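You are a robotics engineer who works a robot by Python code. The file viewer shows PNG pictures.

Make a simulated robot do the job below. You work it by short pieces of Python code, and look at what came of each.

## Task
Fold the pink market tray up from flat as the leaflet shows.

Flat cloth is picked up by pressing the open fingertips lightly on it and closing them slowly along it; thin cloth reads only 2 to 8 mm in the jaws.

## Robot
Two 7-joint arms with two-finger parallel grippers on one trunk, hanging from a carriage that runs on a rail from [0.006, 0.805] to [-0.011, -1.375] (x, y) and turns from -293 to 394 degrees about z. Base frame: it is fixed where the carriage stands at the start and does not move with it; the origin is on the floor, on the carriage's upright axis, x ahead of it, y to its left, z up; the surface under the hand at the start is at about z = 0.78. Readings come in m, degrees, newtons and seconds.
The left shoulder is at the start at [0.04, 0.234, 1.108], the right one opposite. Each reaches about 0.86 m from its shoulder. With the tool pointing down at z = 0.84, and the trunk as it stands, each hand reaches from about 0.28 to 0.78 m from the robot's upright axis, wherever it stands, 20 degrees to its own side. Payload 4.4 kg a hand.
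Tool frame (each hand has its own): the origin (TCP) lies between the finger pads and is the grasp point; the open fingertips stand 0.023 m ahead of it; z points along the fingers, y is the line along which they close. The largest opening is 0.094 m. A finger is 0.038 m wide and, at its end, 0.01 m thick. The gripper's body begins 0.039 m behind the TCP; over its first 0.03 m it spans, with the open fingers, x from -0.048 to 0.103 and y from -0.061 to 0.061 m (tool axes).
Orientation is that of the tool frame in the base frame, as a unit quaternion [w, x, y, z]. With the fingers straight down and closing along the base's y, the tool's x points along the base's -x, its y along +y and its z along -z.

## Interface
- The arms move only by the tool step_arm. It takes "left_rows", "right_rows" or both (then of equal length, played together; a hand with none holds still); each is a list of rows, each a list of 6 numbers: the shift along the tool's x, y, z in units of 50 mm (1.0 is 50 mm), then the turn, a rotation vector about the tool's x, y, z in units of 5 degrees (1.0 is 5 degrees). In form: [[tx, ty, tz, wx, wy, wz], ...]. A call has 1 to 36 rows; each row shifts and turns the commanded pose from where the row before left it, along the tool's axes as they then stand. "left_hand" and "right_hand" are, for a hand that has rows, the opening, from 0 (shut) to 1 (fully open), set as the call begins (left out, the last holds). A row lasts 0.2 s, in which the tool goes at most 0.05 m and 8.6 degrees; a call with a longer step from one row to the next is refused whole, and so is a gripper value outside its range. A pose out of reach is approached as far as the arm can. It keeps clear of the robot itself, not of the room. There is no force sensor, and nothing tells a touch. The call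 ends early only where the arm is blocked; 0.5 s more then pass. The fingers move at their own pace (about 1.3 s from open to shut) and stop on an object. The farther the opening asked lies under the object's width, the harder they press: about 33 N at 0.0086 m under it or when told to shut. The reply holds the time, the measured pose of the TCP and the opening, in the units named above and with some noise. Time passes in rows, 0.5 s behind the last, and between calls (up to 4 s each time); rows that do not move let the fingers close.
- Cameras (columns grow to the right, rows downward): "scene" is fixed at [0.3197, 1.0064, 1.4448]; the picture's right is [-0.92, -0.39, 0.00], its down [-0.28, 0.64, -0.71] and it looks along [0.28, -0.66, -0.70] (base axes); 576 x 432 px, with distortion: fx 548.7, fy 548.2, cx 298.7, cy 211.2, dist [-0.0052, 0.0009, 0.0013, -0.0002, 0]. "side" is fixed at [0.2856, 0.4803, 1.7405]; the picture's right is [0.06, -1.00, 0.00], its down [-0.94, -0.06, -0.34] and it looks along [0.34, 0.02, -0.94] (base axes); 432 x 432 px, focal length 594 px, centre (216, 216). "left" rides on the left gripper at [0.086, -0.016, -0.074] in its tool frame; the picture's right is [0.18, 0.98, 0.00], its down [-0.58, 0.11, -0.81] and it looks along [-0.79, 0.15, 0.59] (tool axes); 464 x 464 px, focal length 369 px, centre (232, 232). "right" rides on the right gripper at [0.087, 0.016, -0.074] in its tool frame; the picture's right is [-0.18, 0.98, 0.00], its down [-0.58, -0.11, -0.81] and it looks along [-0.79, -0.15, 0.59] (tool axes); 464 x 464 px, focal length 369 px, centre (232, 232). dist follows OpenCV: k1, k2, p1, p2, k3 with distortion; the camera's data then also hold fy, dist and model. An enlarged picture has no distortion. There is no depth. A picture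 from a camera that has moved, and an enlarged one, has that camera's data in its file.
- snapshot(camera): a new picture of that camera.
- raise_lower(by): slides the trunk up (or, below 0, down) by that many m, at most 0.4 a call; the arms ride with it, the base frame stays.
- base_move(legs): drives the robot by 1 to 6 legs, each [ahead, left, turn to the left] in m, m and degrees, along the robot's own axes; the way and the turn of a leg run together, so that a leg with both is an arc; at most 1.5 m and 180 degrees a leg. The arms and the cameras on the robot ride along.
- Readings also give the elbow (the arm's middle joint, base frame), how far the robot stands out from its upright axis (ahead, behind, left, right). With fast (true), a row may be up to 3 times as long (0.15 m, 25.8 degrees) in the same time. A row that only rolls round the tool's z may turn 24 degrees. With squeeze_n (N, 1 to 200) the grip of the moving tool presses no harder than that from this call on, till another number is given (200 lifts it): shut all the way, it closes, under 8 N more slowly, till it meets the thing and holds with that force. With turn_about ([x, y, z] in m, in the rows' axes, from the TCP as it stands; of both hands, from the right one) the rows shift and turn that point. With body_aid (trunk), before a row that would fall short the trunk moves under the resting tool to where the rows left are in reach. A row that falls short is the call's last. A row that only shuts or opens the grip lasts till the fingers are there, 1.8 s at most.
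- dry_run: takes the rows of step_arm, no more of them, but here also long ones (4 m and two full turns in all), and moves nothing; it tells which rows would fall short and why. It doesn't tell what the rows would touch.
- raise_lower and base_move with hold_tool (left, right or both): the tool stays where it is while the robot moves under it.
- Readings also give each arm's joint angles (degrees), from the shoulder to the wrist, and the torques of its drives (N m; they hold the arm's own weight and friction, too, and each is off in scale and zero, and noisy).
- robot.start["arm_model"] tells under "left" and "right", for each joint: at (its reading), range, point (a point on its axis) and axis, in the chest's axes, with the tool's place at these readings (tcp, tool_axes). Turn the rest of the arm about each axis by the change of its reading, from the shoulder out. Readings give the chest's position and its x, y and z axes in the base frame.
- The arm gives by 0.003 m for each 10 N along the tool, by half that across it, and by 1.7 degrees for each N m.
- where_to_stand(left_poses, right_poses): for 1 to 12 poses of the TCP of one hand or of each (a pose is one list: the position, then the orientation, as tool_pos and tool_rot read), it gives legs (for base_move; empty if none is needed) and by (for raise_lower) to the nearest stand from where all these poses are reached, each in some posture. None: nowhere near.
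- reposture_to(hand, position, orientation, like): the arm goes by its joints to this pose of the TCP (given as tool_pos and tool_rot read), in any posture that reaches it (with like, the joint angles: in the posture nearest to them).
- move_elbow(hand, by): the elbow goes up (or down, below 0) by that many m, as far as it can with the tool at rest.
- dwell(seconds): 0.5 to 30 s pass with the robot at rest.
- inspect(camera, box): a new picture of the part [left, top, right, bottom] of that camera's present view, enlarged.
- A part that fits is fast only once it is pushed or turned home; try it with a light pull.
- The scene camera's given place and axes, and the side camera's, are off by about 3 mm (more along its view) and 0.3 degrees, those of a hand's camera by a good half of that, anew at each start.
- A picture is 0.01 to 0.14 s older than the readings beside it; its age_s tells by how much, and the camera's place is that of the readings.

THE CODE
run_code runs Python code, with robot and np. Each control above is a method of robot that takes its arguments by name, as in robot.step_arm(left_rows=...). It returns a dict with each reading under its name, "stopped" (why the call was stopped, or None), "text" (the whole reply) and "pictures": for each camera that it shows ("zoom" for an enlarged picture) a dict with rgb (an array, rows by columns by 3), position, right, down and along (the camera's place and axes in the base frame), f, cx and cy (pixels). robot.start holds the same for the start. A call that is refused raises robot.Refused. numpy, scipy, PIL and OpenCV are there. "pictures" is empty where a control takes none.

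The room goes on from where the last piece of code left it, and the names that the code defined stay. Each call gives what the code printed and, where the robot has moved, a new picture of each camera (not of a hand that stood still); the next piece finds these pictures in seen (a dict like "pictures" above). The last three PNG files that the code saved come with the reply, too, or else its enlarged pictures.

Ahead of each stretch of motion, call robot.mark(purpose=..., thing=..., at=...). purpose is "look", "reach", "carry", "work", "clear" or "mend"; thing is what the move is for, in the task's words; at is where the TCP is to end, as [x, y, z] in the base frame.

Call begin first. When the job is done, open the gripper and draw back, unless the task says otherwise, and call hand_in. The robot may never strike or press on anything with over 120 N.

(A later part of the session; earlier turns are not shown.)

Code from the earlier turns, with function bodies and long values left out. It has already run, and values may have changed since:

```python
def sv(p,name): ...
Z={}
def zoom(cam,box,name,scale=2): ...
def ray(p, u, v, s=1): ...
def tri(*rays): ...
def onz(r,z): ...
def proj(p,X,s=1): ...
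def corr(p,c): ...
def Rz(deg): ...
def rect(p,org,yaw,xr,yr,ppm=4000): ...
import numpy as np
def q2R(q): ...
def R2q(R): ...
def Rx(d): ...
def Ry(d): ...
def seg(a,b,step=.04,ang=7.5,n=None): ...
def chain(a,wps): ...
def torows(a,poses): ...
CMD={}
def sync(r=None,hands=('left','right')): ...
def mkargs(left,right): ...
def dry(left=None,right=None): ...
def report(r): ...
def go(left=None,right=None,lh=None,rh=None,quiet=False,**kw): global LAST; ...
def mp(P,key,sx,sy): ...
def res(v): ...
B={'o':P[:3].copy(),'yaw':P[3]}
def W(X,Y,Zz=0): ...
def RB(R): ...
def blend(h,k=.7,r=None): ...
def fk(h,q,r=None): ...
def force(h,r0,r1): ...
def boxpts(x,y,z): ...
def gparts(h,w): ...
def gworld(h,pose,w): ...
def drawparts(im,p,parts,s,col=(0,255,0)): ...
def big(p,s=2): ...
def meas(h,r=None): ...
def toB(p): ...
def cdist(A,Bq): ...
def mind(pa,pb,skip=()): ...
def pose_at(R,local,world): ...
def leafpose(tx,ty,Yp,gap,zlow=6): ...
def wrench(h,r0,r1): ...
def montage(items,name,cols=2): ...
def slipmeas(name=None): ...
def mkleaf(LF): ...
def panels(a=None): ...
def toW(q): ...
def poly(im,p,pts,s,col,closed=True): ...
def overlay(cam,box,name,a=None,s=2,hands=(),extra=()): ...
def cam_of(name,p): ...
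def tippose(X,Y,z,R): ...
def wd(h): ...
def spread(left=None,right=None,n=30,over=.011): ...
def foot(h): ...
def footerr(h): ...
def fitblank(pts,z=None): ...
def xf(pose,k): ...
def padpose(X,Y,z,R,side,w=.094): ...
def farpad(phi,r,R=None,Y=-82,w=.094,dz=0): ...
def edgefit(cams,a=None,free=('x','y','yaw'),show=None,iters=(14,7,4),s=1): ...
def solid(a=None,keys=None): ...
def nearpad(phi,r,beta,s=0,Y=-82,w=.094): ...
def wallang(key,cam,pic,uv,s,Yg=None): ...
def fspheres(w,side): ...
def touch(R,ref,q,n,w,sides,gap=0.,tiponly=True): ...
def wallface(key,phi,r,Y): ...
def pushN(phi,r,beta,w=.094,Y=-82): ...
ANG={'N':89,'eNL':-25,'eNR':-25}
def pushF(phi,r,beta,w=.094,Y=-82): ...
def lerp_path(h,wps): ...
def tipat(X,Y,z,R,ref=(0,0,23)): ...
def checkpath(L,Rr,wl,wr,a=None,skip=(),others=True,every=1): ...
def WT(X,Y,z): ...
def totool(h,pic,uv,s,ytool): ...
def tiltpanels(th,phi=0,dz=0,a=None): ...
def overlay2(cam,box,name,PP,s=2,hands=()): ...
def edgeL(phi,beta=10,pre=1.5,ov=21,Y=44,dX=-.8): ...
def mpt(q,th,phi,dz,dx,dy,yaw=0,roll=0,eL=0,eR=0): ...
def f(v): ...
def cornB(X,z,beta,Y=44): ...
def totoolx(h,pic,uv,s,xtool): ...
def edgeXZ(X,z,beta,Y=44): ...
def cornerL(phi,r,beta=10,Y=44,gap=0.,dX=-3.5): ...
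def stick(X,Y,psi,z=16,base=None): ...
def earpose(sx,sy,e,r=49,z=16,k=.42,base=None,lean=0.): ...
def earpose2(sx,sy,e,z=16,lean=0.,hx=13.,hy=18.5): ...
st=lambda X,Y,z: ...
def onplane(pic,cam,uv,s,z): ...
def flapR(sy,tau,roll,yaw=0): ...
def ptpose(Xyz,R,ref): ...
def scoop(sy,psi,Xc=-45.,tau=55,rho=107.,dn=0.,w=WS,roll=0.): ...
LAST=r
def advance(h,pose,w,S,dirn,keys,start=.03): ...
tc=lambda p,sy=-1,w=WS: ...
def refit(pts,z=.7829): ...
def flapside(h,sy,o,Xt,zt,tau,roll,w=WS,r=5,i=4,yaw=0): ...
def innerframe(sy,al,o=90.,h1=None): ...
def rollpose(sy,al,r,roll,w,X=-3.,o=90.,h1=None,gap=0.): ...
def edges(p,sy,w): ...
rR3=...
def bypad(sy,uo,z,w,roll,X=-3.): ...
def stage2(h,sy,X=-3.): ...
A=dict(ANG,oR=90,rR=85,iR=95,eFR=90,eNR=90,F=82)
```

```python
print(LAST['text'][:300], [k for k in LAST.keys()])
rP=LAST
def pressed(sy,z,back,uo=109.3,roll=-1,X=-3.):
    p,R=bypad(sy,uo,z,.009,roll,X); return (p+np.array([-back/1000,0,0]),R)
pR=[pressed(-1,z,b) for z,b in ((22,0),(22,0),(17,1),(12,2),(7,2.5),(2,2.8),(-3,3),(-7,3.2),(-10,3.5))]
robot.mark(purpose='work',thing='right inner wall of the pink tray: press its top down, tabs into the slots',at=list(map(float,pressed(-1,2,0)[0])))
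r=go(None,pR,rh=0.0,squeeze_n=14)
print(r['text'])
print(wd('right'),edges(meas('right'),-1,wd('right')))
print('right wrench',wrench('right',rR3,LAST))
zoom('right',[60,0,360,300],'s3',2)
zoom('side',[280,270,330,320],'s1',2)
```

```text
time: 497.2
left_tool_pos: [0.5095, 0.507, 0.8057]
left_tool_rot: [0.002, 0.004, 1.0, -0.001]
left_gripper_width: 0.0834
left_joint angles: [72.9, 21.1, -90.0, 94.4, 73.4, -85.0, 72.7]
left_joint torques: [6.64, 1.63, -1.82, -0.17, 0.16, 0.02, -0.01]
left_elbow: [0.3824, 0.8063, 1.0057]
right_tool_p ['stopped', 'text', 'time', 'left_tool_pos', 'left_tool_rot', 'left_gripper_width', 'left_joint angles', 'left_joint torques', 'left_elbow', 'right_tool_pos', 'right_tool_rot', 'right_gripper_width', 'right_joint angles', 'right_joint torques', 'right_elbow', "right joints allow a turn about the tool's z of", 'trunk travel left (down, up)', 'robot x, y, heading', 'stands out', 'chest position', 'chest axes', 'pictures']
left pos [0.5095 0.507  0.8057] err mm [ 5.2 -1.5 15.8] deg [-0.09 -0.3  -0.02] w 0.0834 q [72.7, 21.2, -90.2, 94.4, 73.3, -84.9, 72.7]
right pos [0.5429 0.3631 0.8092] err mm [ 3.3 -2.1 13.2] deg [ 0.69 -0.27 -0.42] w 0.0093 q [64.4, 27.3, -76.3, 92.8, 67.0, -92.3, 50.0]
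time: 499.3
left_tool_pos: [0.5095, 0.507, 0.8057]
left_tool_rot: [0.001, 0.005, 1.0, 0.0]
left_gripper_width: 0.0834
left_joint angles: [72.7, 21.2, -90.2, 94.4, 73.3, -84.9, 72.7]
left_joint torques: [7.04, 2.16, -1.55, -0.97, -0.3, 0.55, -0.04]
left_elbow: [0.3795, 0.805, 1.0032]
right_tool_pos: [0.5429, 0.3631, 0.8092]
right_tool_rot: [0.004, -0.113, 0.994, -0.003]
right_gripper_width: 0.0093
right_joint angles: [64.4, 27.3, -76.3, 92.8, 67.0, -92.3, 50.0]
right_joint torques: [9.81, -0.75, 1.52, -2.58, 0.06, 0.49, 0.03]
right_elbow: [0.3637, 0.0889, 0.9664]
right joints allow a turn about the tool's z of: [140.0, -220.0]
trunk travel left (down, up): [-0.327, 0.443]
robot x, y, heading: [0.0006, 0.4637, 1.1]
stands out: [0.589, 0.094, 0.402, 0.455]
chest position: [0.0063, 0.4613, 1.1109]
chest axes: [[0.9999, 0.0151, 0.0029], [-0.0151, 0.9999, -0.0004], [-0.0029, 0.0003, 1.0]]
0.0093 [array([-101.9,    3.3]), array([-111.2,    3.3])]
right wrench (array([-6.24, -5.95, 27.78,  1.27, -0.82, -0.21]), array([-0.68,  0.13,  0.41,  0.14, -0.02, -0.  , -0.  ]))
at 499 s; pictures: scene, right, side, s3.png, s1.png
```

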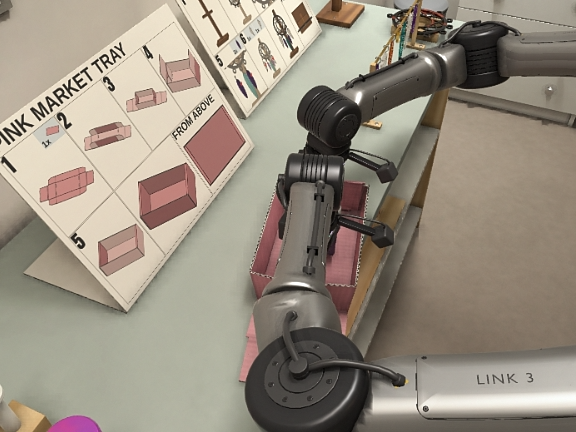

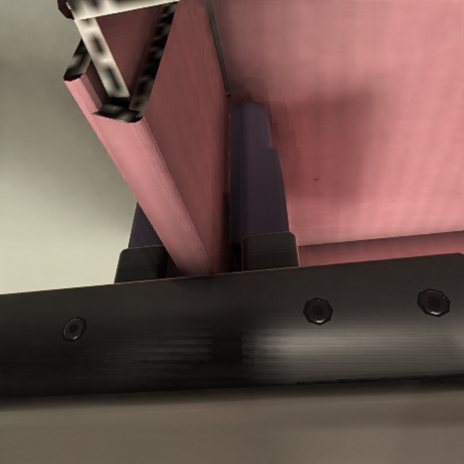

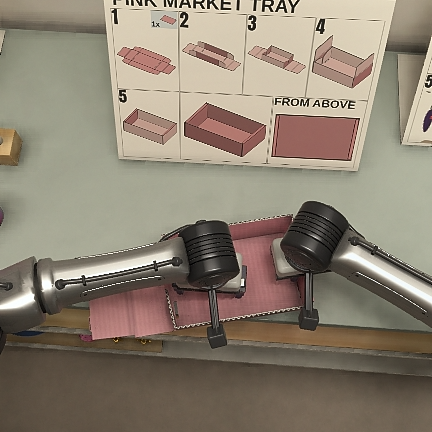

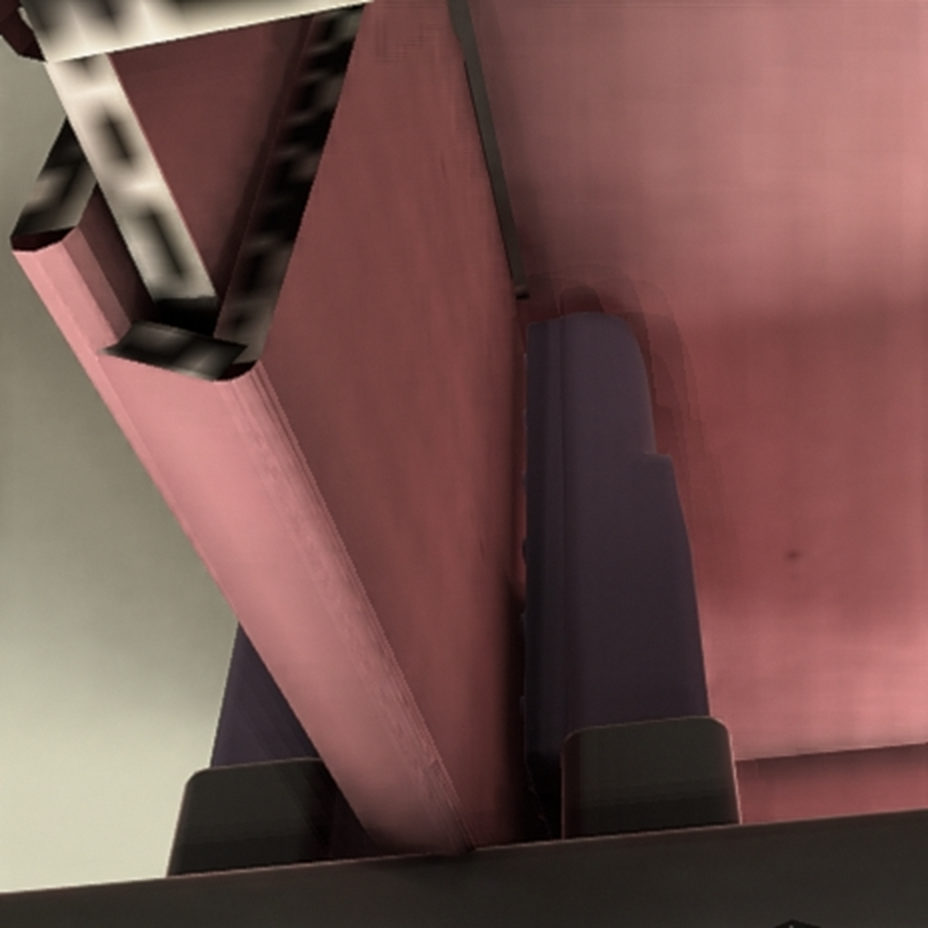

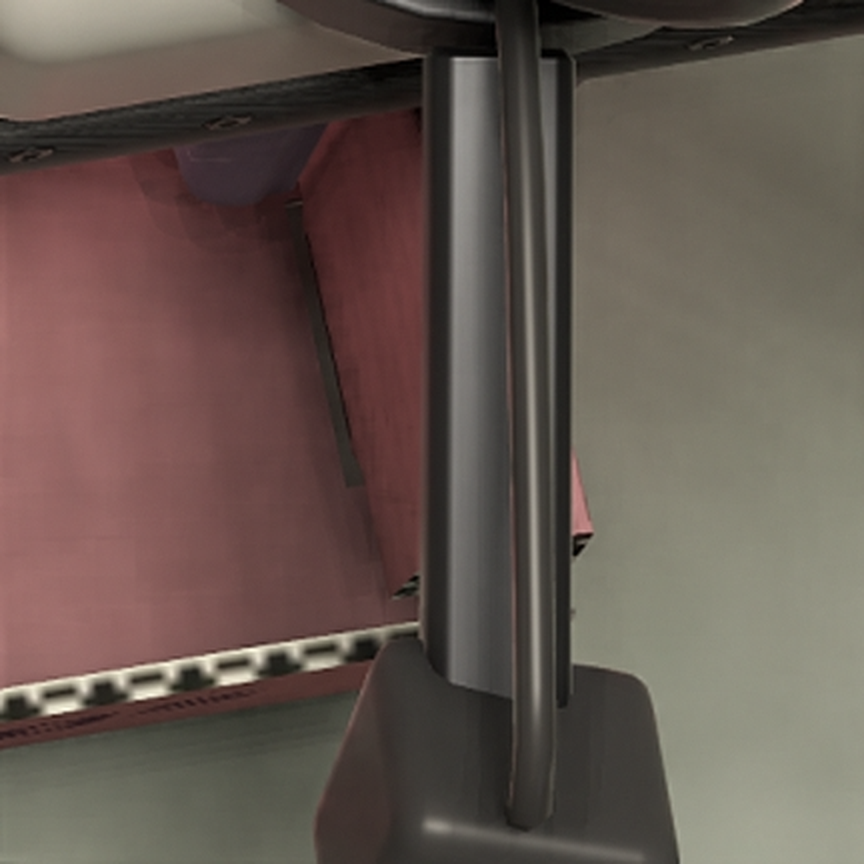

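```python
zoom('right',[55,40,175,160],'s3',2)
zoom('right',[185,0,295,110],'s2',2)
def onX(pic,cam,uv,s,X):
    p=cam_of(cam,Z[pic]); u=(uv[0]+.5)/s-.5; v=(uv[1]+.5)/s-.5
    d=np.array(p['along'])+(u-p['cx'])/p['f']*np.array(p['right'])+(v-p['cy'])/p.get('fy',p['f'])*np.array(p['down'])
    o=toB(np.array(p['position'])); d=d@Rz(B['yaw']); return np.round(o+d*(X-o[0])/d[0],2)
```

```text
at 499 s; pictures: s3.png, s2.png
```

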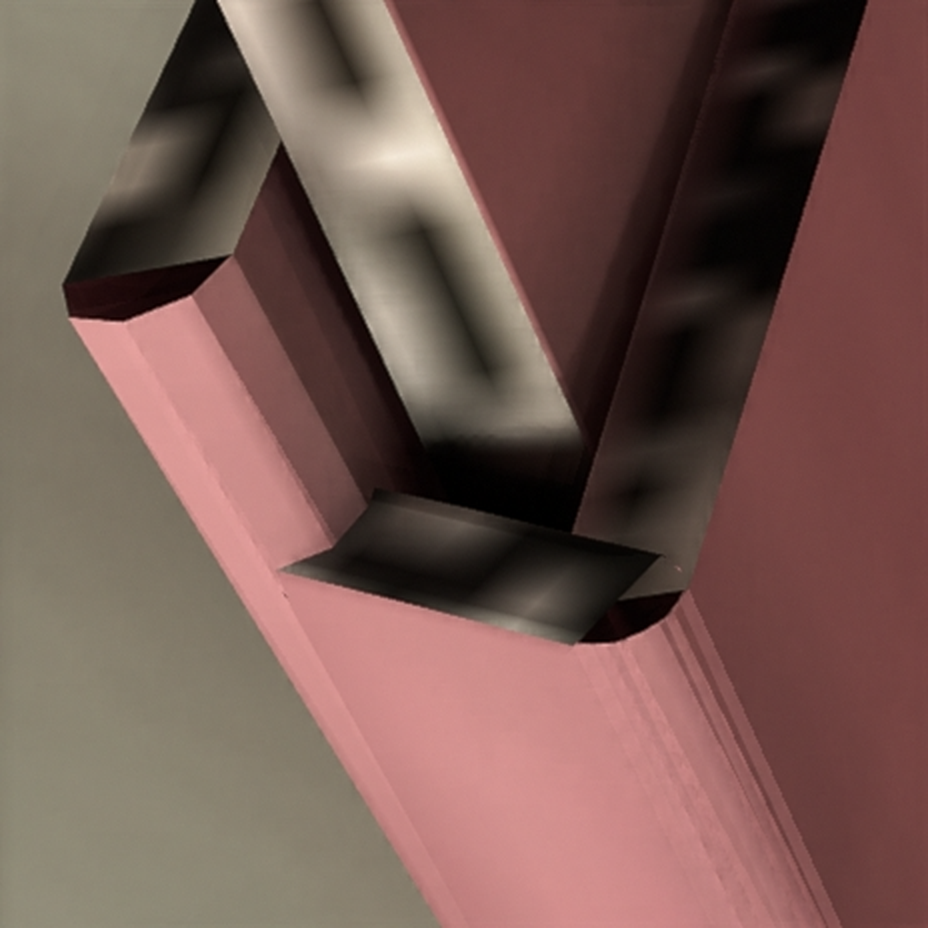

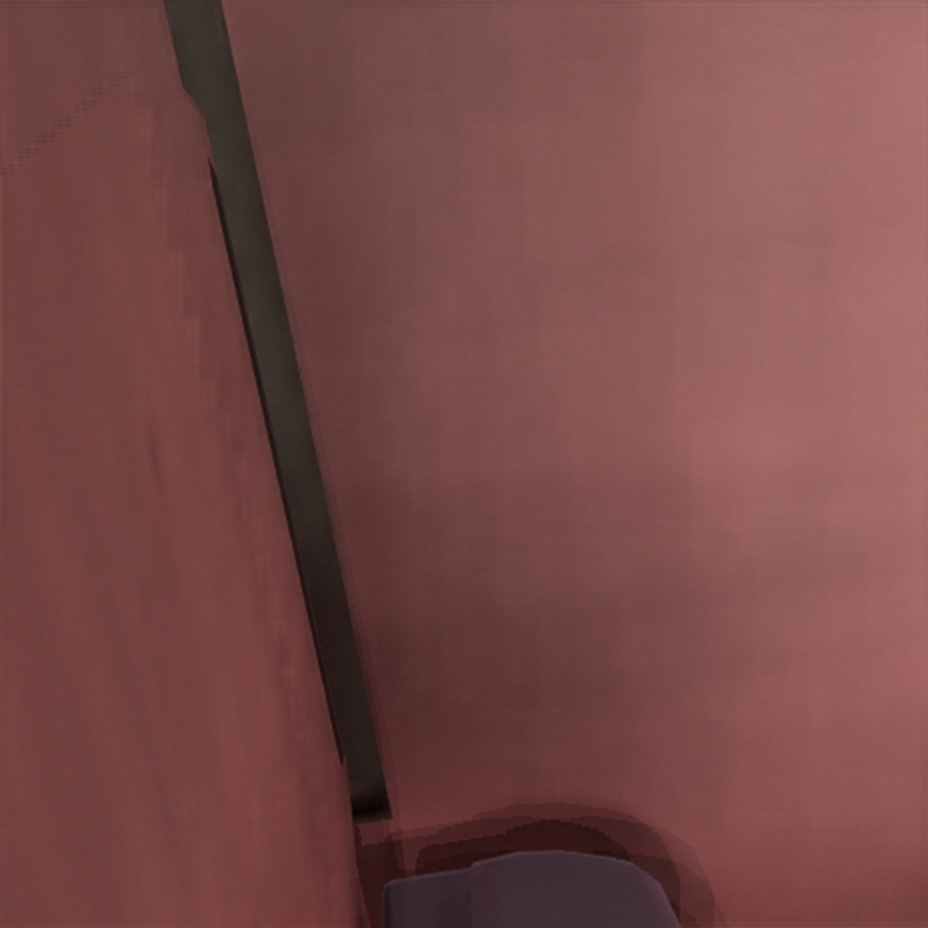

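```python
for nm,uv,X in (('roll in H1',(374,489),-64.2),('roll in H2',(662,555),-64.2),('roll out H1',(279,570),-64.2),('roll out H2',(573,645),-64.2),('outer top out',(64,286),-67.9),('outer top in',(233,255),-67.9),('inner top',(686,590),-64.0)):
    print(nm,onX('s3','right',uv,2,X))
print(toB(np.array(Z['s3']['position'])))
print(onplane('s2','right',(391,820),2,.7829),onplane('s2','right',(220,0),2,.7829))
```

```text
roll in H1 [ -64.2  -106.9    61.54]
roll in H2 [ -64.2  -101.32   64.71]
roll out H1 [ -64.2  -108.16   63.37]
roll out H2 [ -64.2  -102.46   66.64]
outer top out [ -67.9  -110.65   60.38]
outer top in [ -67.9  -107.7    60.42]
inner top [ -64.   -100.9    65.43]
[-91.6732 -87.8255 100.    ]
[-21.  -99.1   0. ] [-49.5 -98.7   0. ]
at 499 s; pictures: none, as the robot has not moved
```

```python
pR=[pressed(-1,z,b,uo=110) for z,b in ((-10,3.5),(-10,3.5),(-11,3.7),(-12,3.8),(-13,4),(-13,4),(-13,4))]
r=go(None,pR,rh=0.0,squeeze_n=5)
print([l for l in r['text'].split('\n') if ':' not in l])
print(wd('right'),edges(meas('right'),-1,wd('right')))
print('right wrench',wrench('right',rR3,LAST))
zoom('right',[55,40,175,160],'s3',2)
zoom('right',[185,0,295,110],'s2',2)
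zoom('side',[280,270,330,320],'s1',2)
```

```text
left pos [0.5095 0.507  0.8057] err mm [ 5.2 -1.5 15.8] deg [-0.09 -0.41 -0.02] w 0.0834 q [72.7, 21.1, -90.2, 94.4, 73.3, -84.9, 72.7]
right pos [0.5414 0.3634 0.8066] err mm [ 2.1 -1.1 13.6] deg [ 0.53  0.06 -0.42] w 0.0094 q [64.3, 27.1, -76.4, 92.3, 67.1, -92.5, 49.8]
[]
0.0094 [array([-101.3,    0.7]), array([-110.7,    0.7])]
right wrench (array([-4.09, -2.13, 28.64,  0.63,  0.26, -0.17]), array([-0.18,  0.03,  0.12, -0.01,  0.  ,  0.  , -0.  ]))
at 501 s; pictures: scene, side, s3.png, s2.png, s1.png
```

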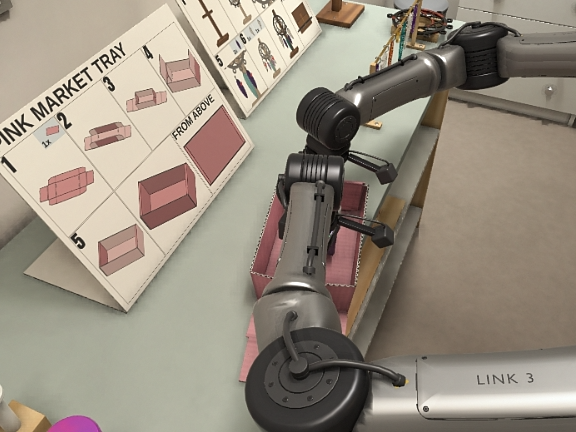

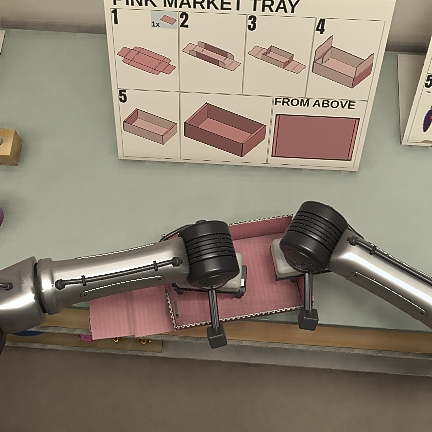

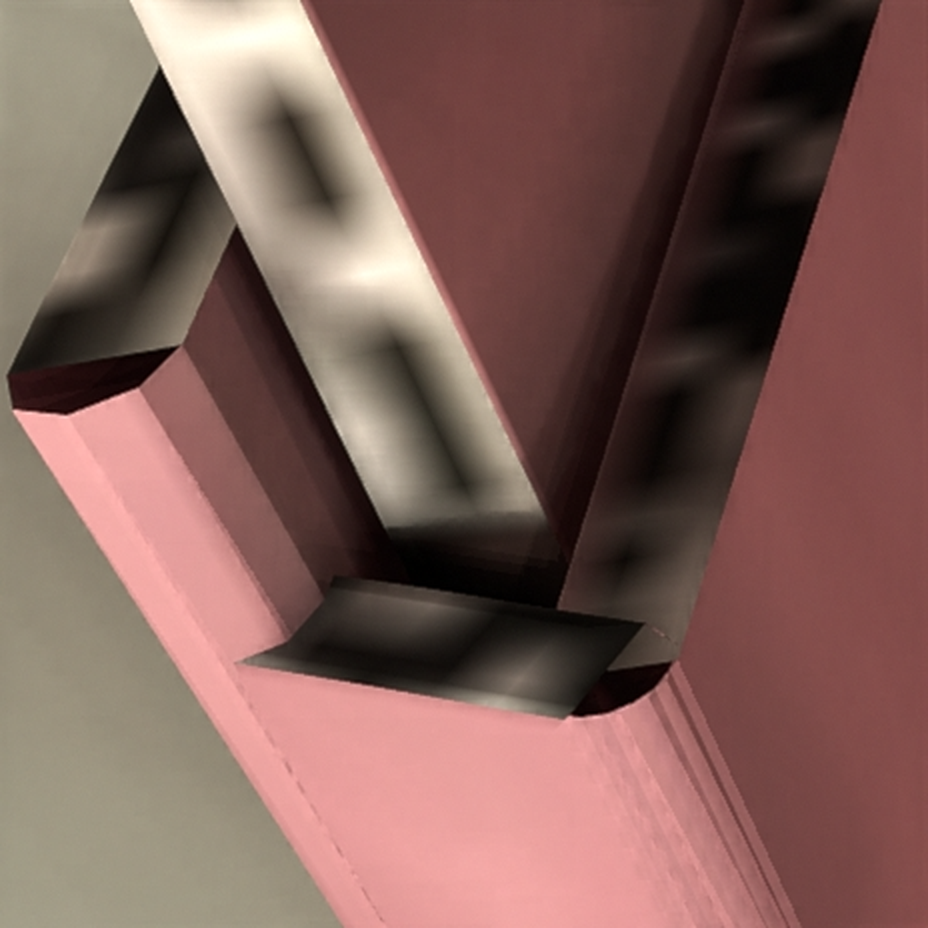

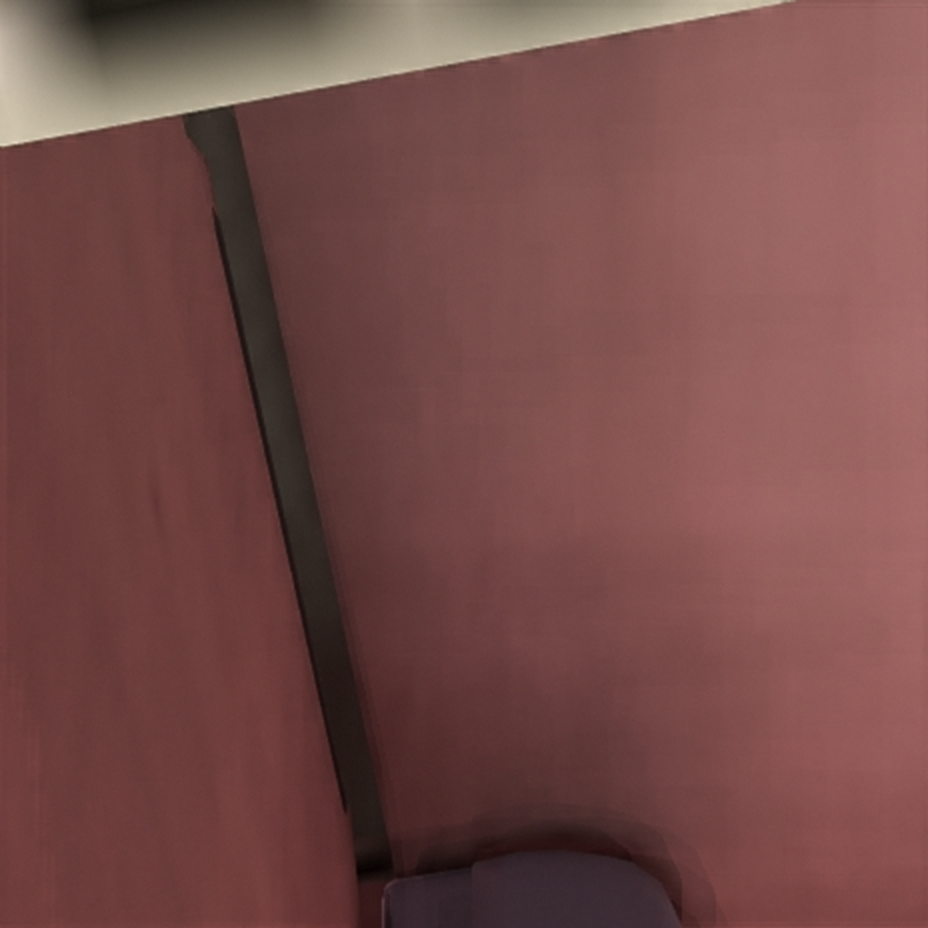

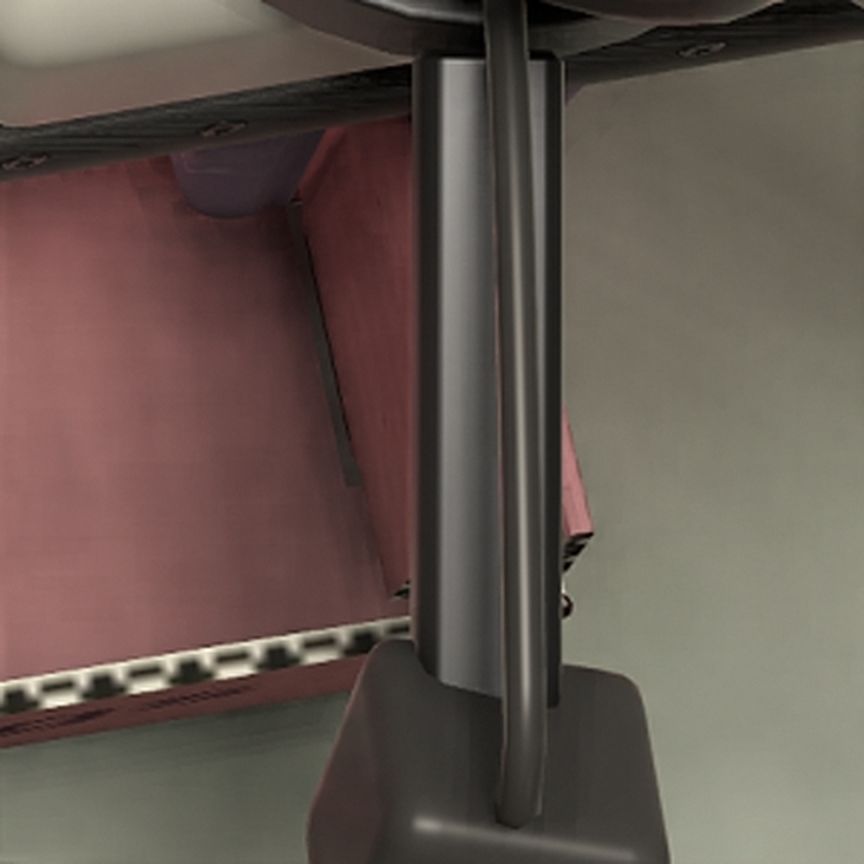

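```python
def rollmeas(pic,cam,pts,X=-64.2):
    q=[onX(pic,cam,uv,2,X) for uv in pts]; H1=(q[0]+q[2])/2; H2=(q[1]+q[3])/2
    print('H1',H1,'H2',H2,'slant',np.degrees(np.arctan2(H2[2]-H1[2],abs(H2[1]-H1[1]))),'len',np.linalg.norm(H2-H1),'top',q[3])
rollmeas('s3','right',[(333,576),(645,623),(236,662),(565,719)])
print(onX('s3','right',(9,376),2,-67.9),onX('s3','right',(182,345),2,-67.9))
print(onplane('s2','right',(394,876),2,.7829),onplane('s2','right',(235,107),2,.7829))
zoom('right',[0,130,464,464],'s4',2)
overlay('left',[0,0,464,464],'s5',a=ANG,s=1)
```

```text
H1 [ -64.2   -106.895   62.73 ] H2 [ -64.2   -101.155   65.32 ] slant 24.285825155651164 len 6.2972771893890815 top [ -64.2  -101.6    66.31]
[ -67.9  -109.81   61.09] [ -67.9  -106.99   61.11]
[-20.8 -99.    0. ] [-47.5 -98.6   0. ]
at 501 s; pictures: s4.png, s5.png
```

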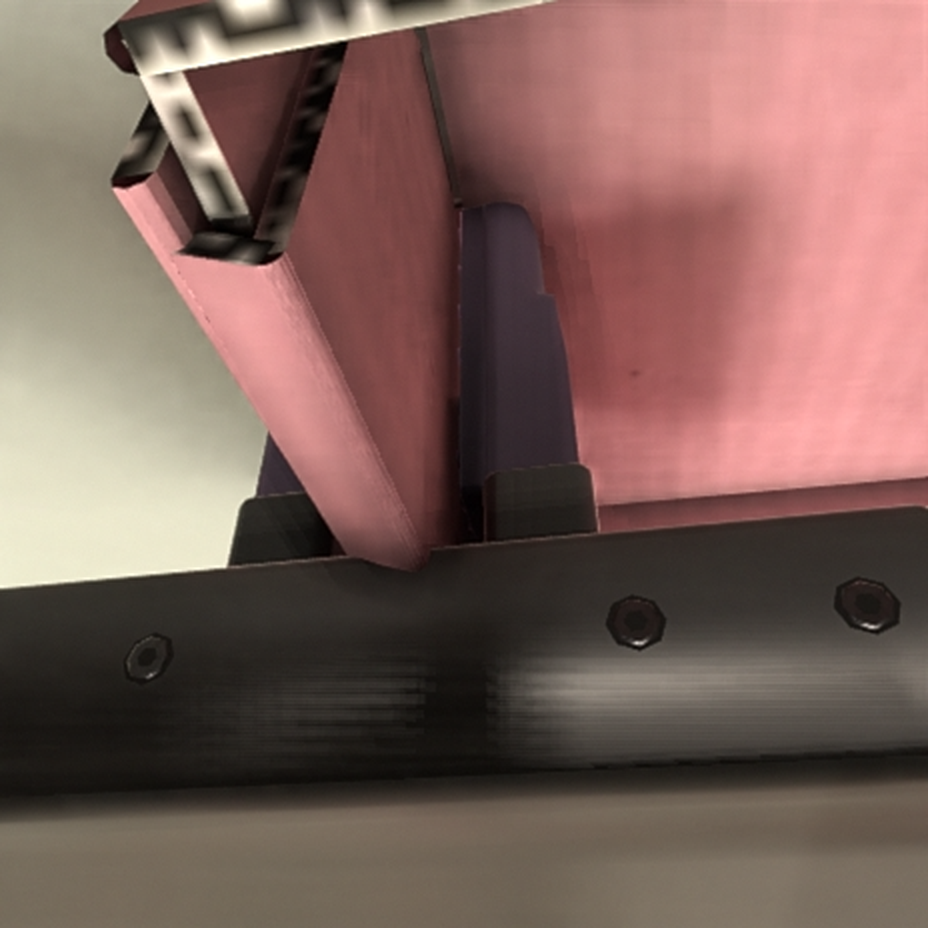

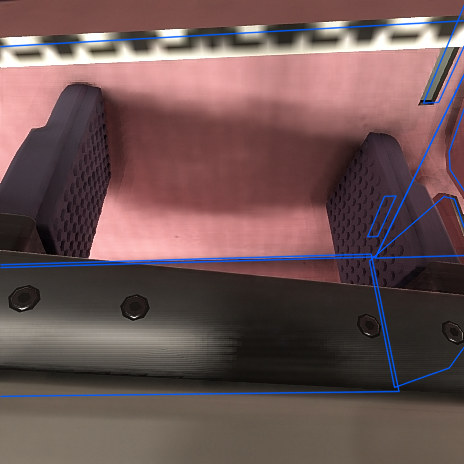

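```python
def pitched(sy,z,tau,Xc,uo,w,roll=-.5,back=0.):
    """Xc, z: the low (camera side) tip corner of the inner pad"""
    R=flapR(sy,tau,roll); p,R=ptpose((Xc,sy*(uo-w*1000),z),R,(19,-sy*w*500,23)); return (p+np.array([-back/1000,0,0]),R)
robot.mark(purpose='work',thing='right inner wall of the pink tray: check the tabs, tilt the hand to press its top',at=list(map(float,pitched(-1,13,22,4,110.2,.0125)[0])))
r=go(None,[pitched(-1,-6,0,-22,110,.009,-1,2),pitched(-1,0,0,-22,110,.009,-1,.5)],quiet=True)
pR=[pitched(-1,*a,110.2,.0125) for a in ((3,0,-22),(7,3,-19),(10,9,-12),(12,16,-4),(13,22,4))]
checkpath(None,pR[-1:],.084,.0125,a=dict(ANG,oR=90,rR=66,iR=114,eFR=90,eNR=90),skip=('iR','oR','eFR','eNR'))
r=go(None,pR,rh=.0125/.094)
print(wd('right'),edges(meas('right'),-1,wd('right')))
zoom('side',[275,255,335,315],'s1',2)
zoom('right',[0,0,464,464],'s4',2)
```

```text
0 LR (np.float64(39.5), 'wrist', 'wrist') L-blank (np.float64(0.0), 'tipp', 'base') R-blank (np.float64(1.2), 'rail', 'rR') L-obs (np.float64(182.1), 'leaf') R-obs (np.float64(140.8), 'leaf')
left pos [0.5094 0.507  0.8057] err mm [ 5.1 -1.5 15.8] deg [-0.21 -0.41  0.09] w 0.0835 q [72.7, 21.1, -90.1, 94.2, 73.2, -84.8, 72.6]
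right pos [0.5586 0.3684 0.8249] err mm [ 0.1 -1.2  0.5] deg [ 0.07  0.01 -0.37] w 0.0127 q [62.8, 31.3, -76.2, 102.7, 49.0, -81.9, 56.2]
0.0127 [array([-98.8,  20.6]), array([-111.5,   20.7])]
at 503 s; pictures: scene, right, side, s1.png, s4.png
```

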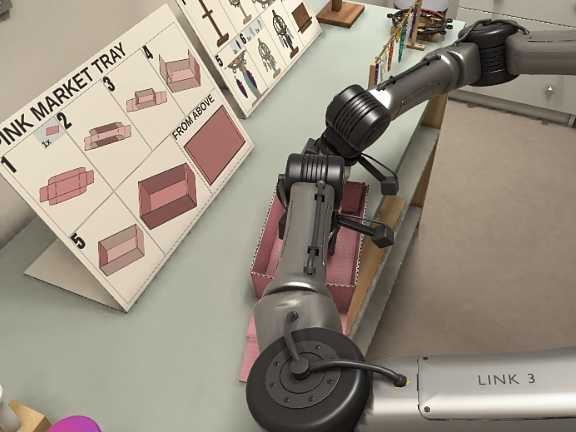

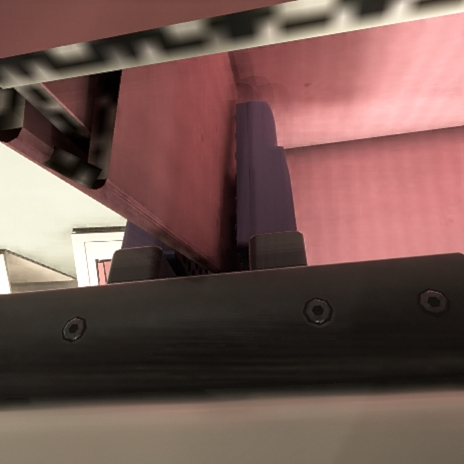

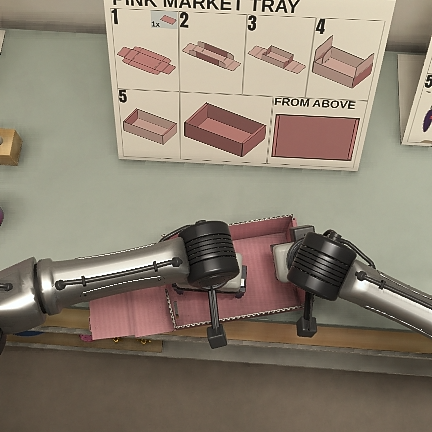

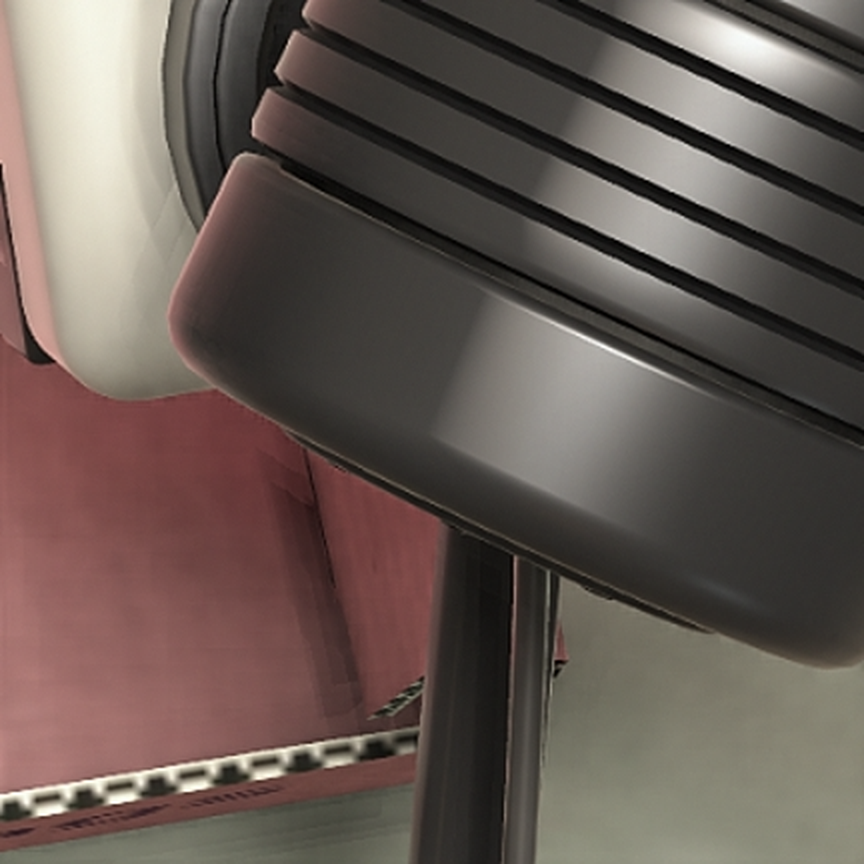

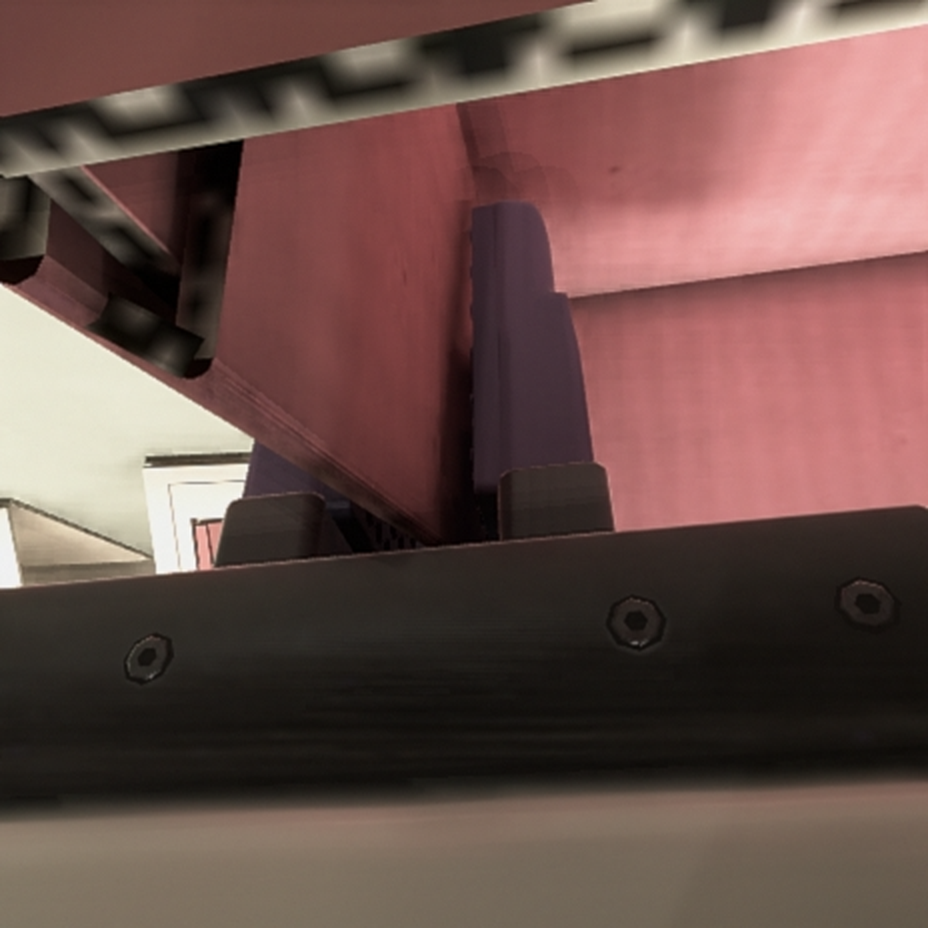

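```python
pR=[pitched(-1,z,22,4,109.8,.009,-1,b) for z,b in ((13,0),(13,0),(13,0),(12,0),(10,0),(7,.5),(4,1.2),(1,2),(-2,2.7),(-5,3.3),(-6,3.5))]
robot.mark(purpose='work',thing='right inner wall of the pink tray: press its top down, tabs into the slots',at=list(map(float,pitched(-1,5,22,4,109.8,.009)[0])))
rQ=LAST
r=go(None,pR,rh=0.0,squeeze_n=8)
print([l for l in r['text'].split('\n') if ':' not in l])
print(wd('right'),edges(meas('right'),-1,wd('right')))
print('right wrench',wrench('right',rQ,LAST))
zoom('side',[275,255,335,315],'s1',2)
zoom('right',[0,0,464,464],'s4',2)
zoom('right',[0,110,160,270],'s3',2)
```

```text
left pos [0.5095 0.507  0.8057] err mm [ 5.2 -1.5 15.8] deg [-0.09 -0.3   0.09] w 0.0835 q [72.7, 21.2, -90.2, 94.5, 73.3, -84.9, 72.8]
right pos [0.5594 0.3682 0.8197] err mm [ 4.1 -0.3 14.3] deg [ 0.6  -0.21 -0.37] w 0.0091 q [62.9, 31.7, -77.3, 103.0, 48.4, -80.7, 56.9]
[]
0.0091 [array([-101. ,   15.5]), array([-110. ,   15.6])]
right wrench (array([ 1.04, -4.74, 33.11,  0.7 ,  0.62,  0.21]), array([-1.05, -0.13,  0.66, -0.04, -0.01, -0.02, -0.02]))
at 506 s; pictures: scene, right, side, s1.png, s4.png, s3.png
```

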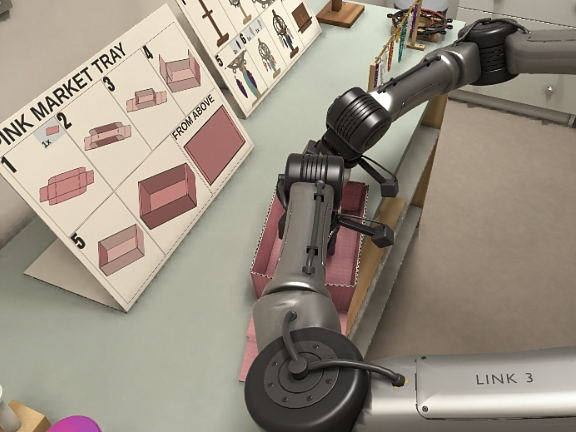

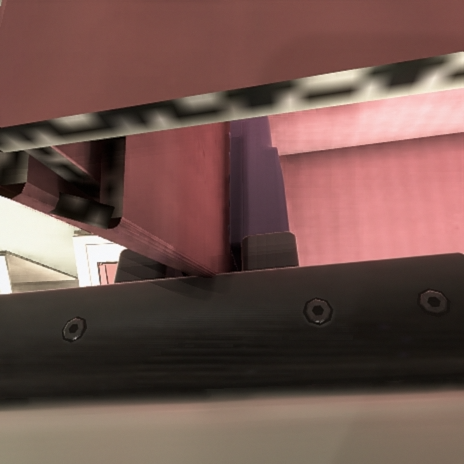

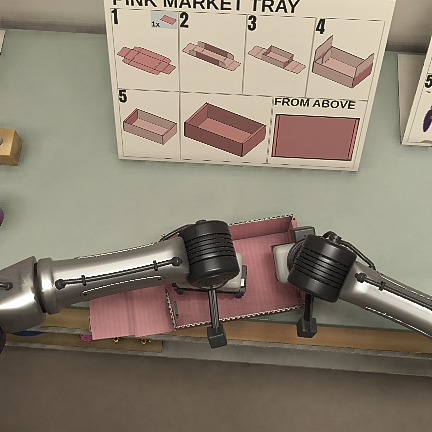

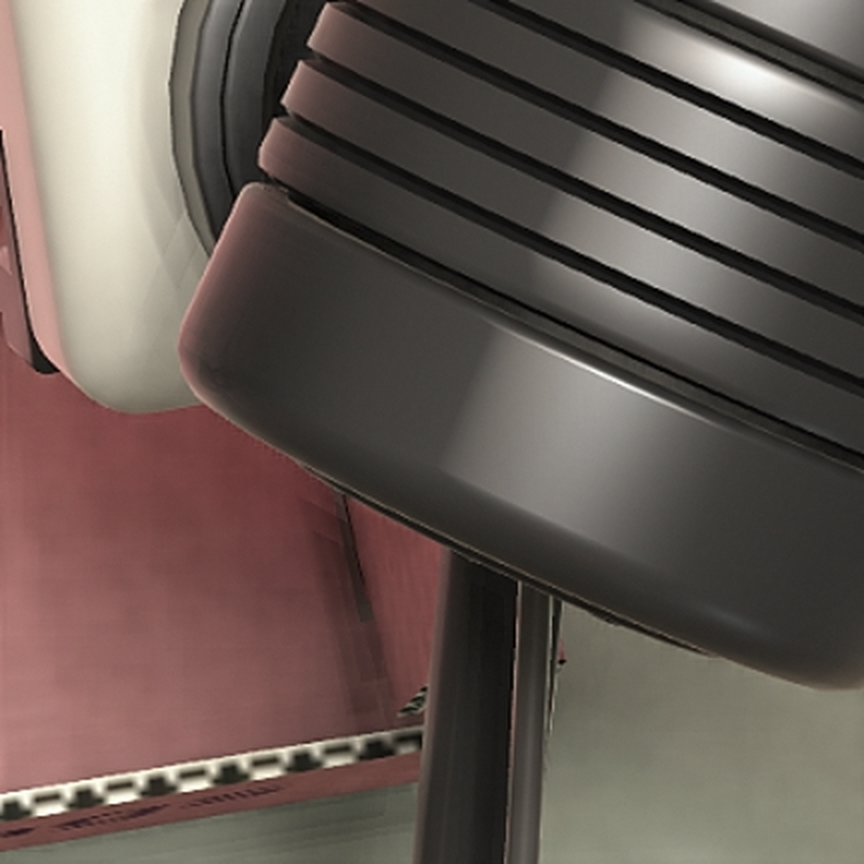

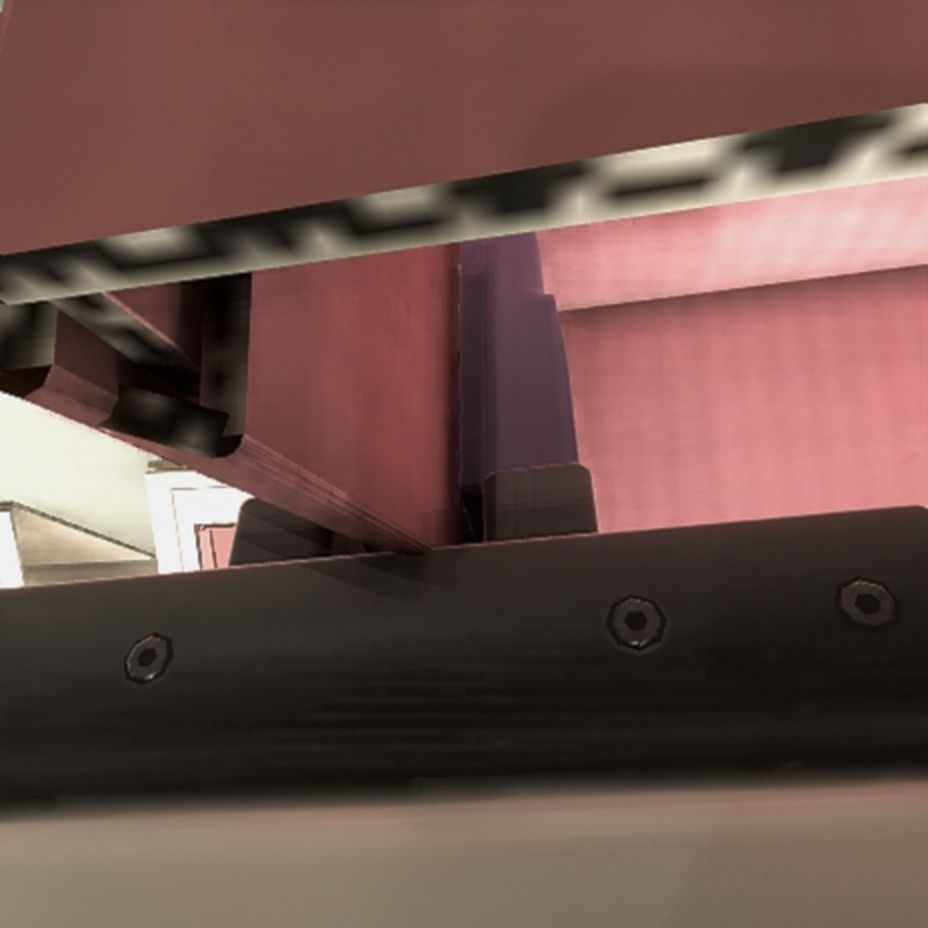

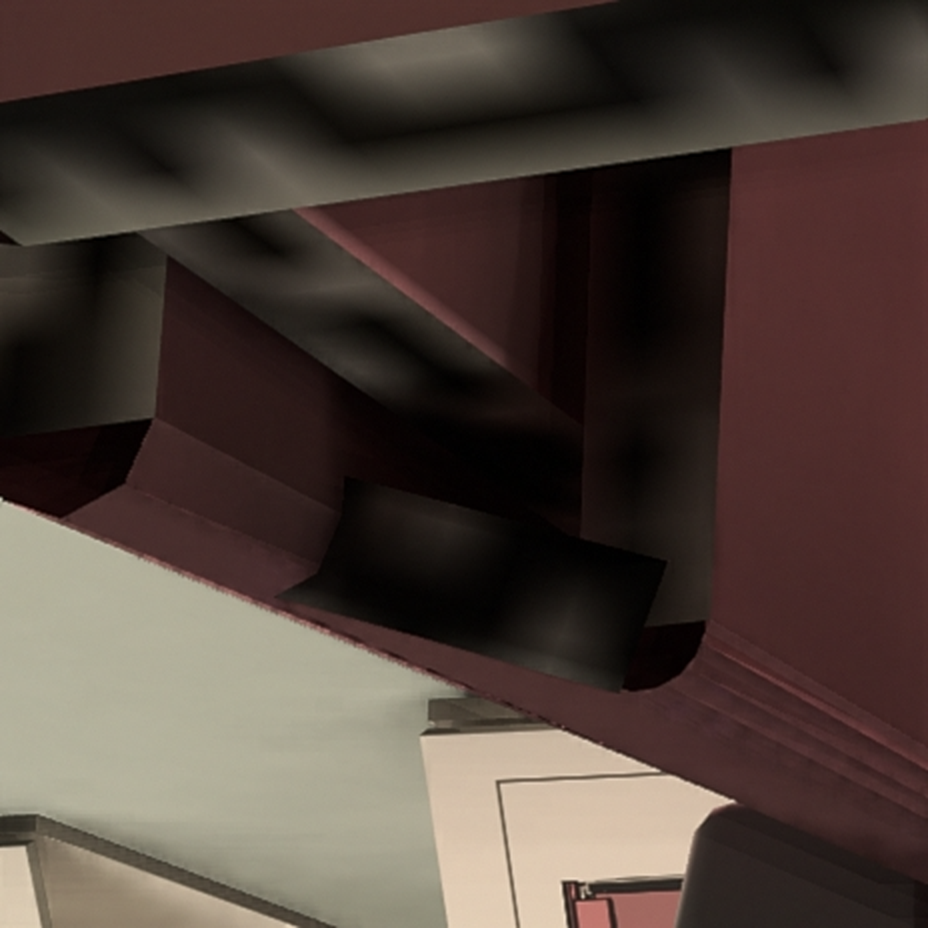

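```python
rollmeas('s3','right',[(345,478),(666,561),(274,596),(621,692)])
g=gworld('right',meas('right'),wd('right'))
S=solid(dict(ANG,oR=90,rR=67,iR=113,eFR=90,eNR=90,N=83,F=82.5))
for k in g: print(k,mind({k:g[k]},S))
print(toB(np.array(Z['s3']['position'])))
zoom('scene',[335,165,385,215],'s2',2)
zoom('side',[285,200,315,235],'s1',2)
zoom('side',[290,285,320,315],'s5',2)
```

```text
H1 [ -64.2  -106.79   63.94] H2 [ -64.2   -100.86    66.135] slant 20.312122041910225 len 6.323205278970459 top [ -64.2  -101.22   67.17]
tipp (np.float64(0.0), 'tipp', 'iR')
finp (np.float64(0.0), 'finp', 'iR')
tipm (np.float64(1.0), 'tipm', 'oR')
finm (np.float64(0.6), 'finm', 'oR')
rail (np.float64(0.0), 'rail', 'oR')
low (np.float64(0.0), 'low', 'rR')
grey (np.float64(11.1), 'grey', 'rR')
box (np.float64(28.8), 'box', 'rR')
neck (np.float64(34.0), 'neck', 'rR')
cam (np.float64(16.0), 'cam', 'N')
stalk (np.float64(20.6), 'stalk', 'N')
wrist (np.float64(66.7), 'wrist', 'rR')
[-95.4579 -87.7468  73.    ]
at 506 s; pictures: s2.png, s1.png, s5.png
```

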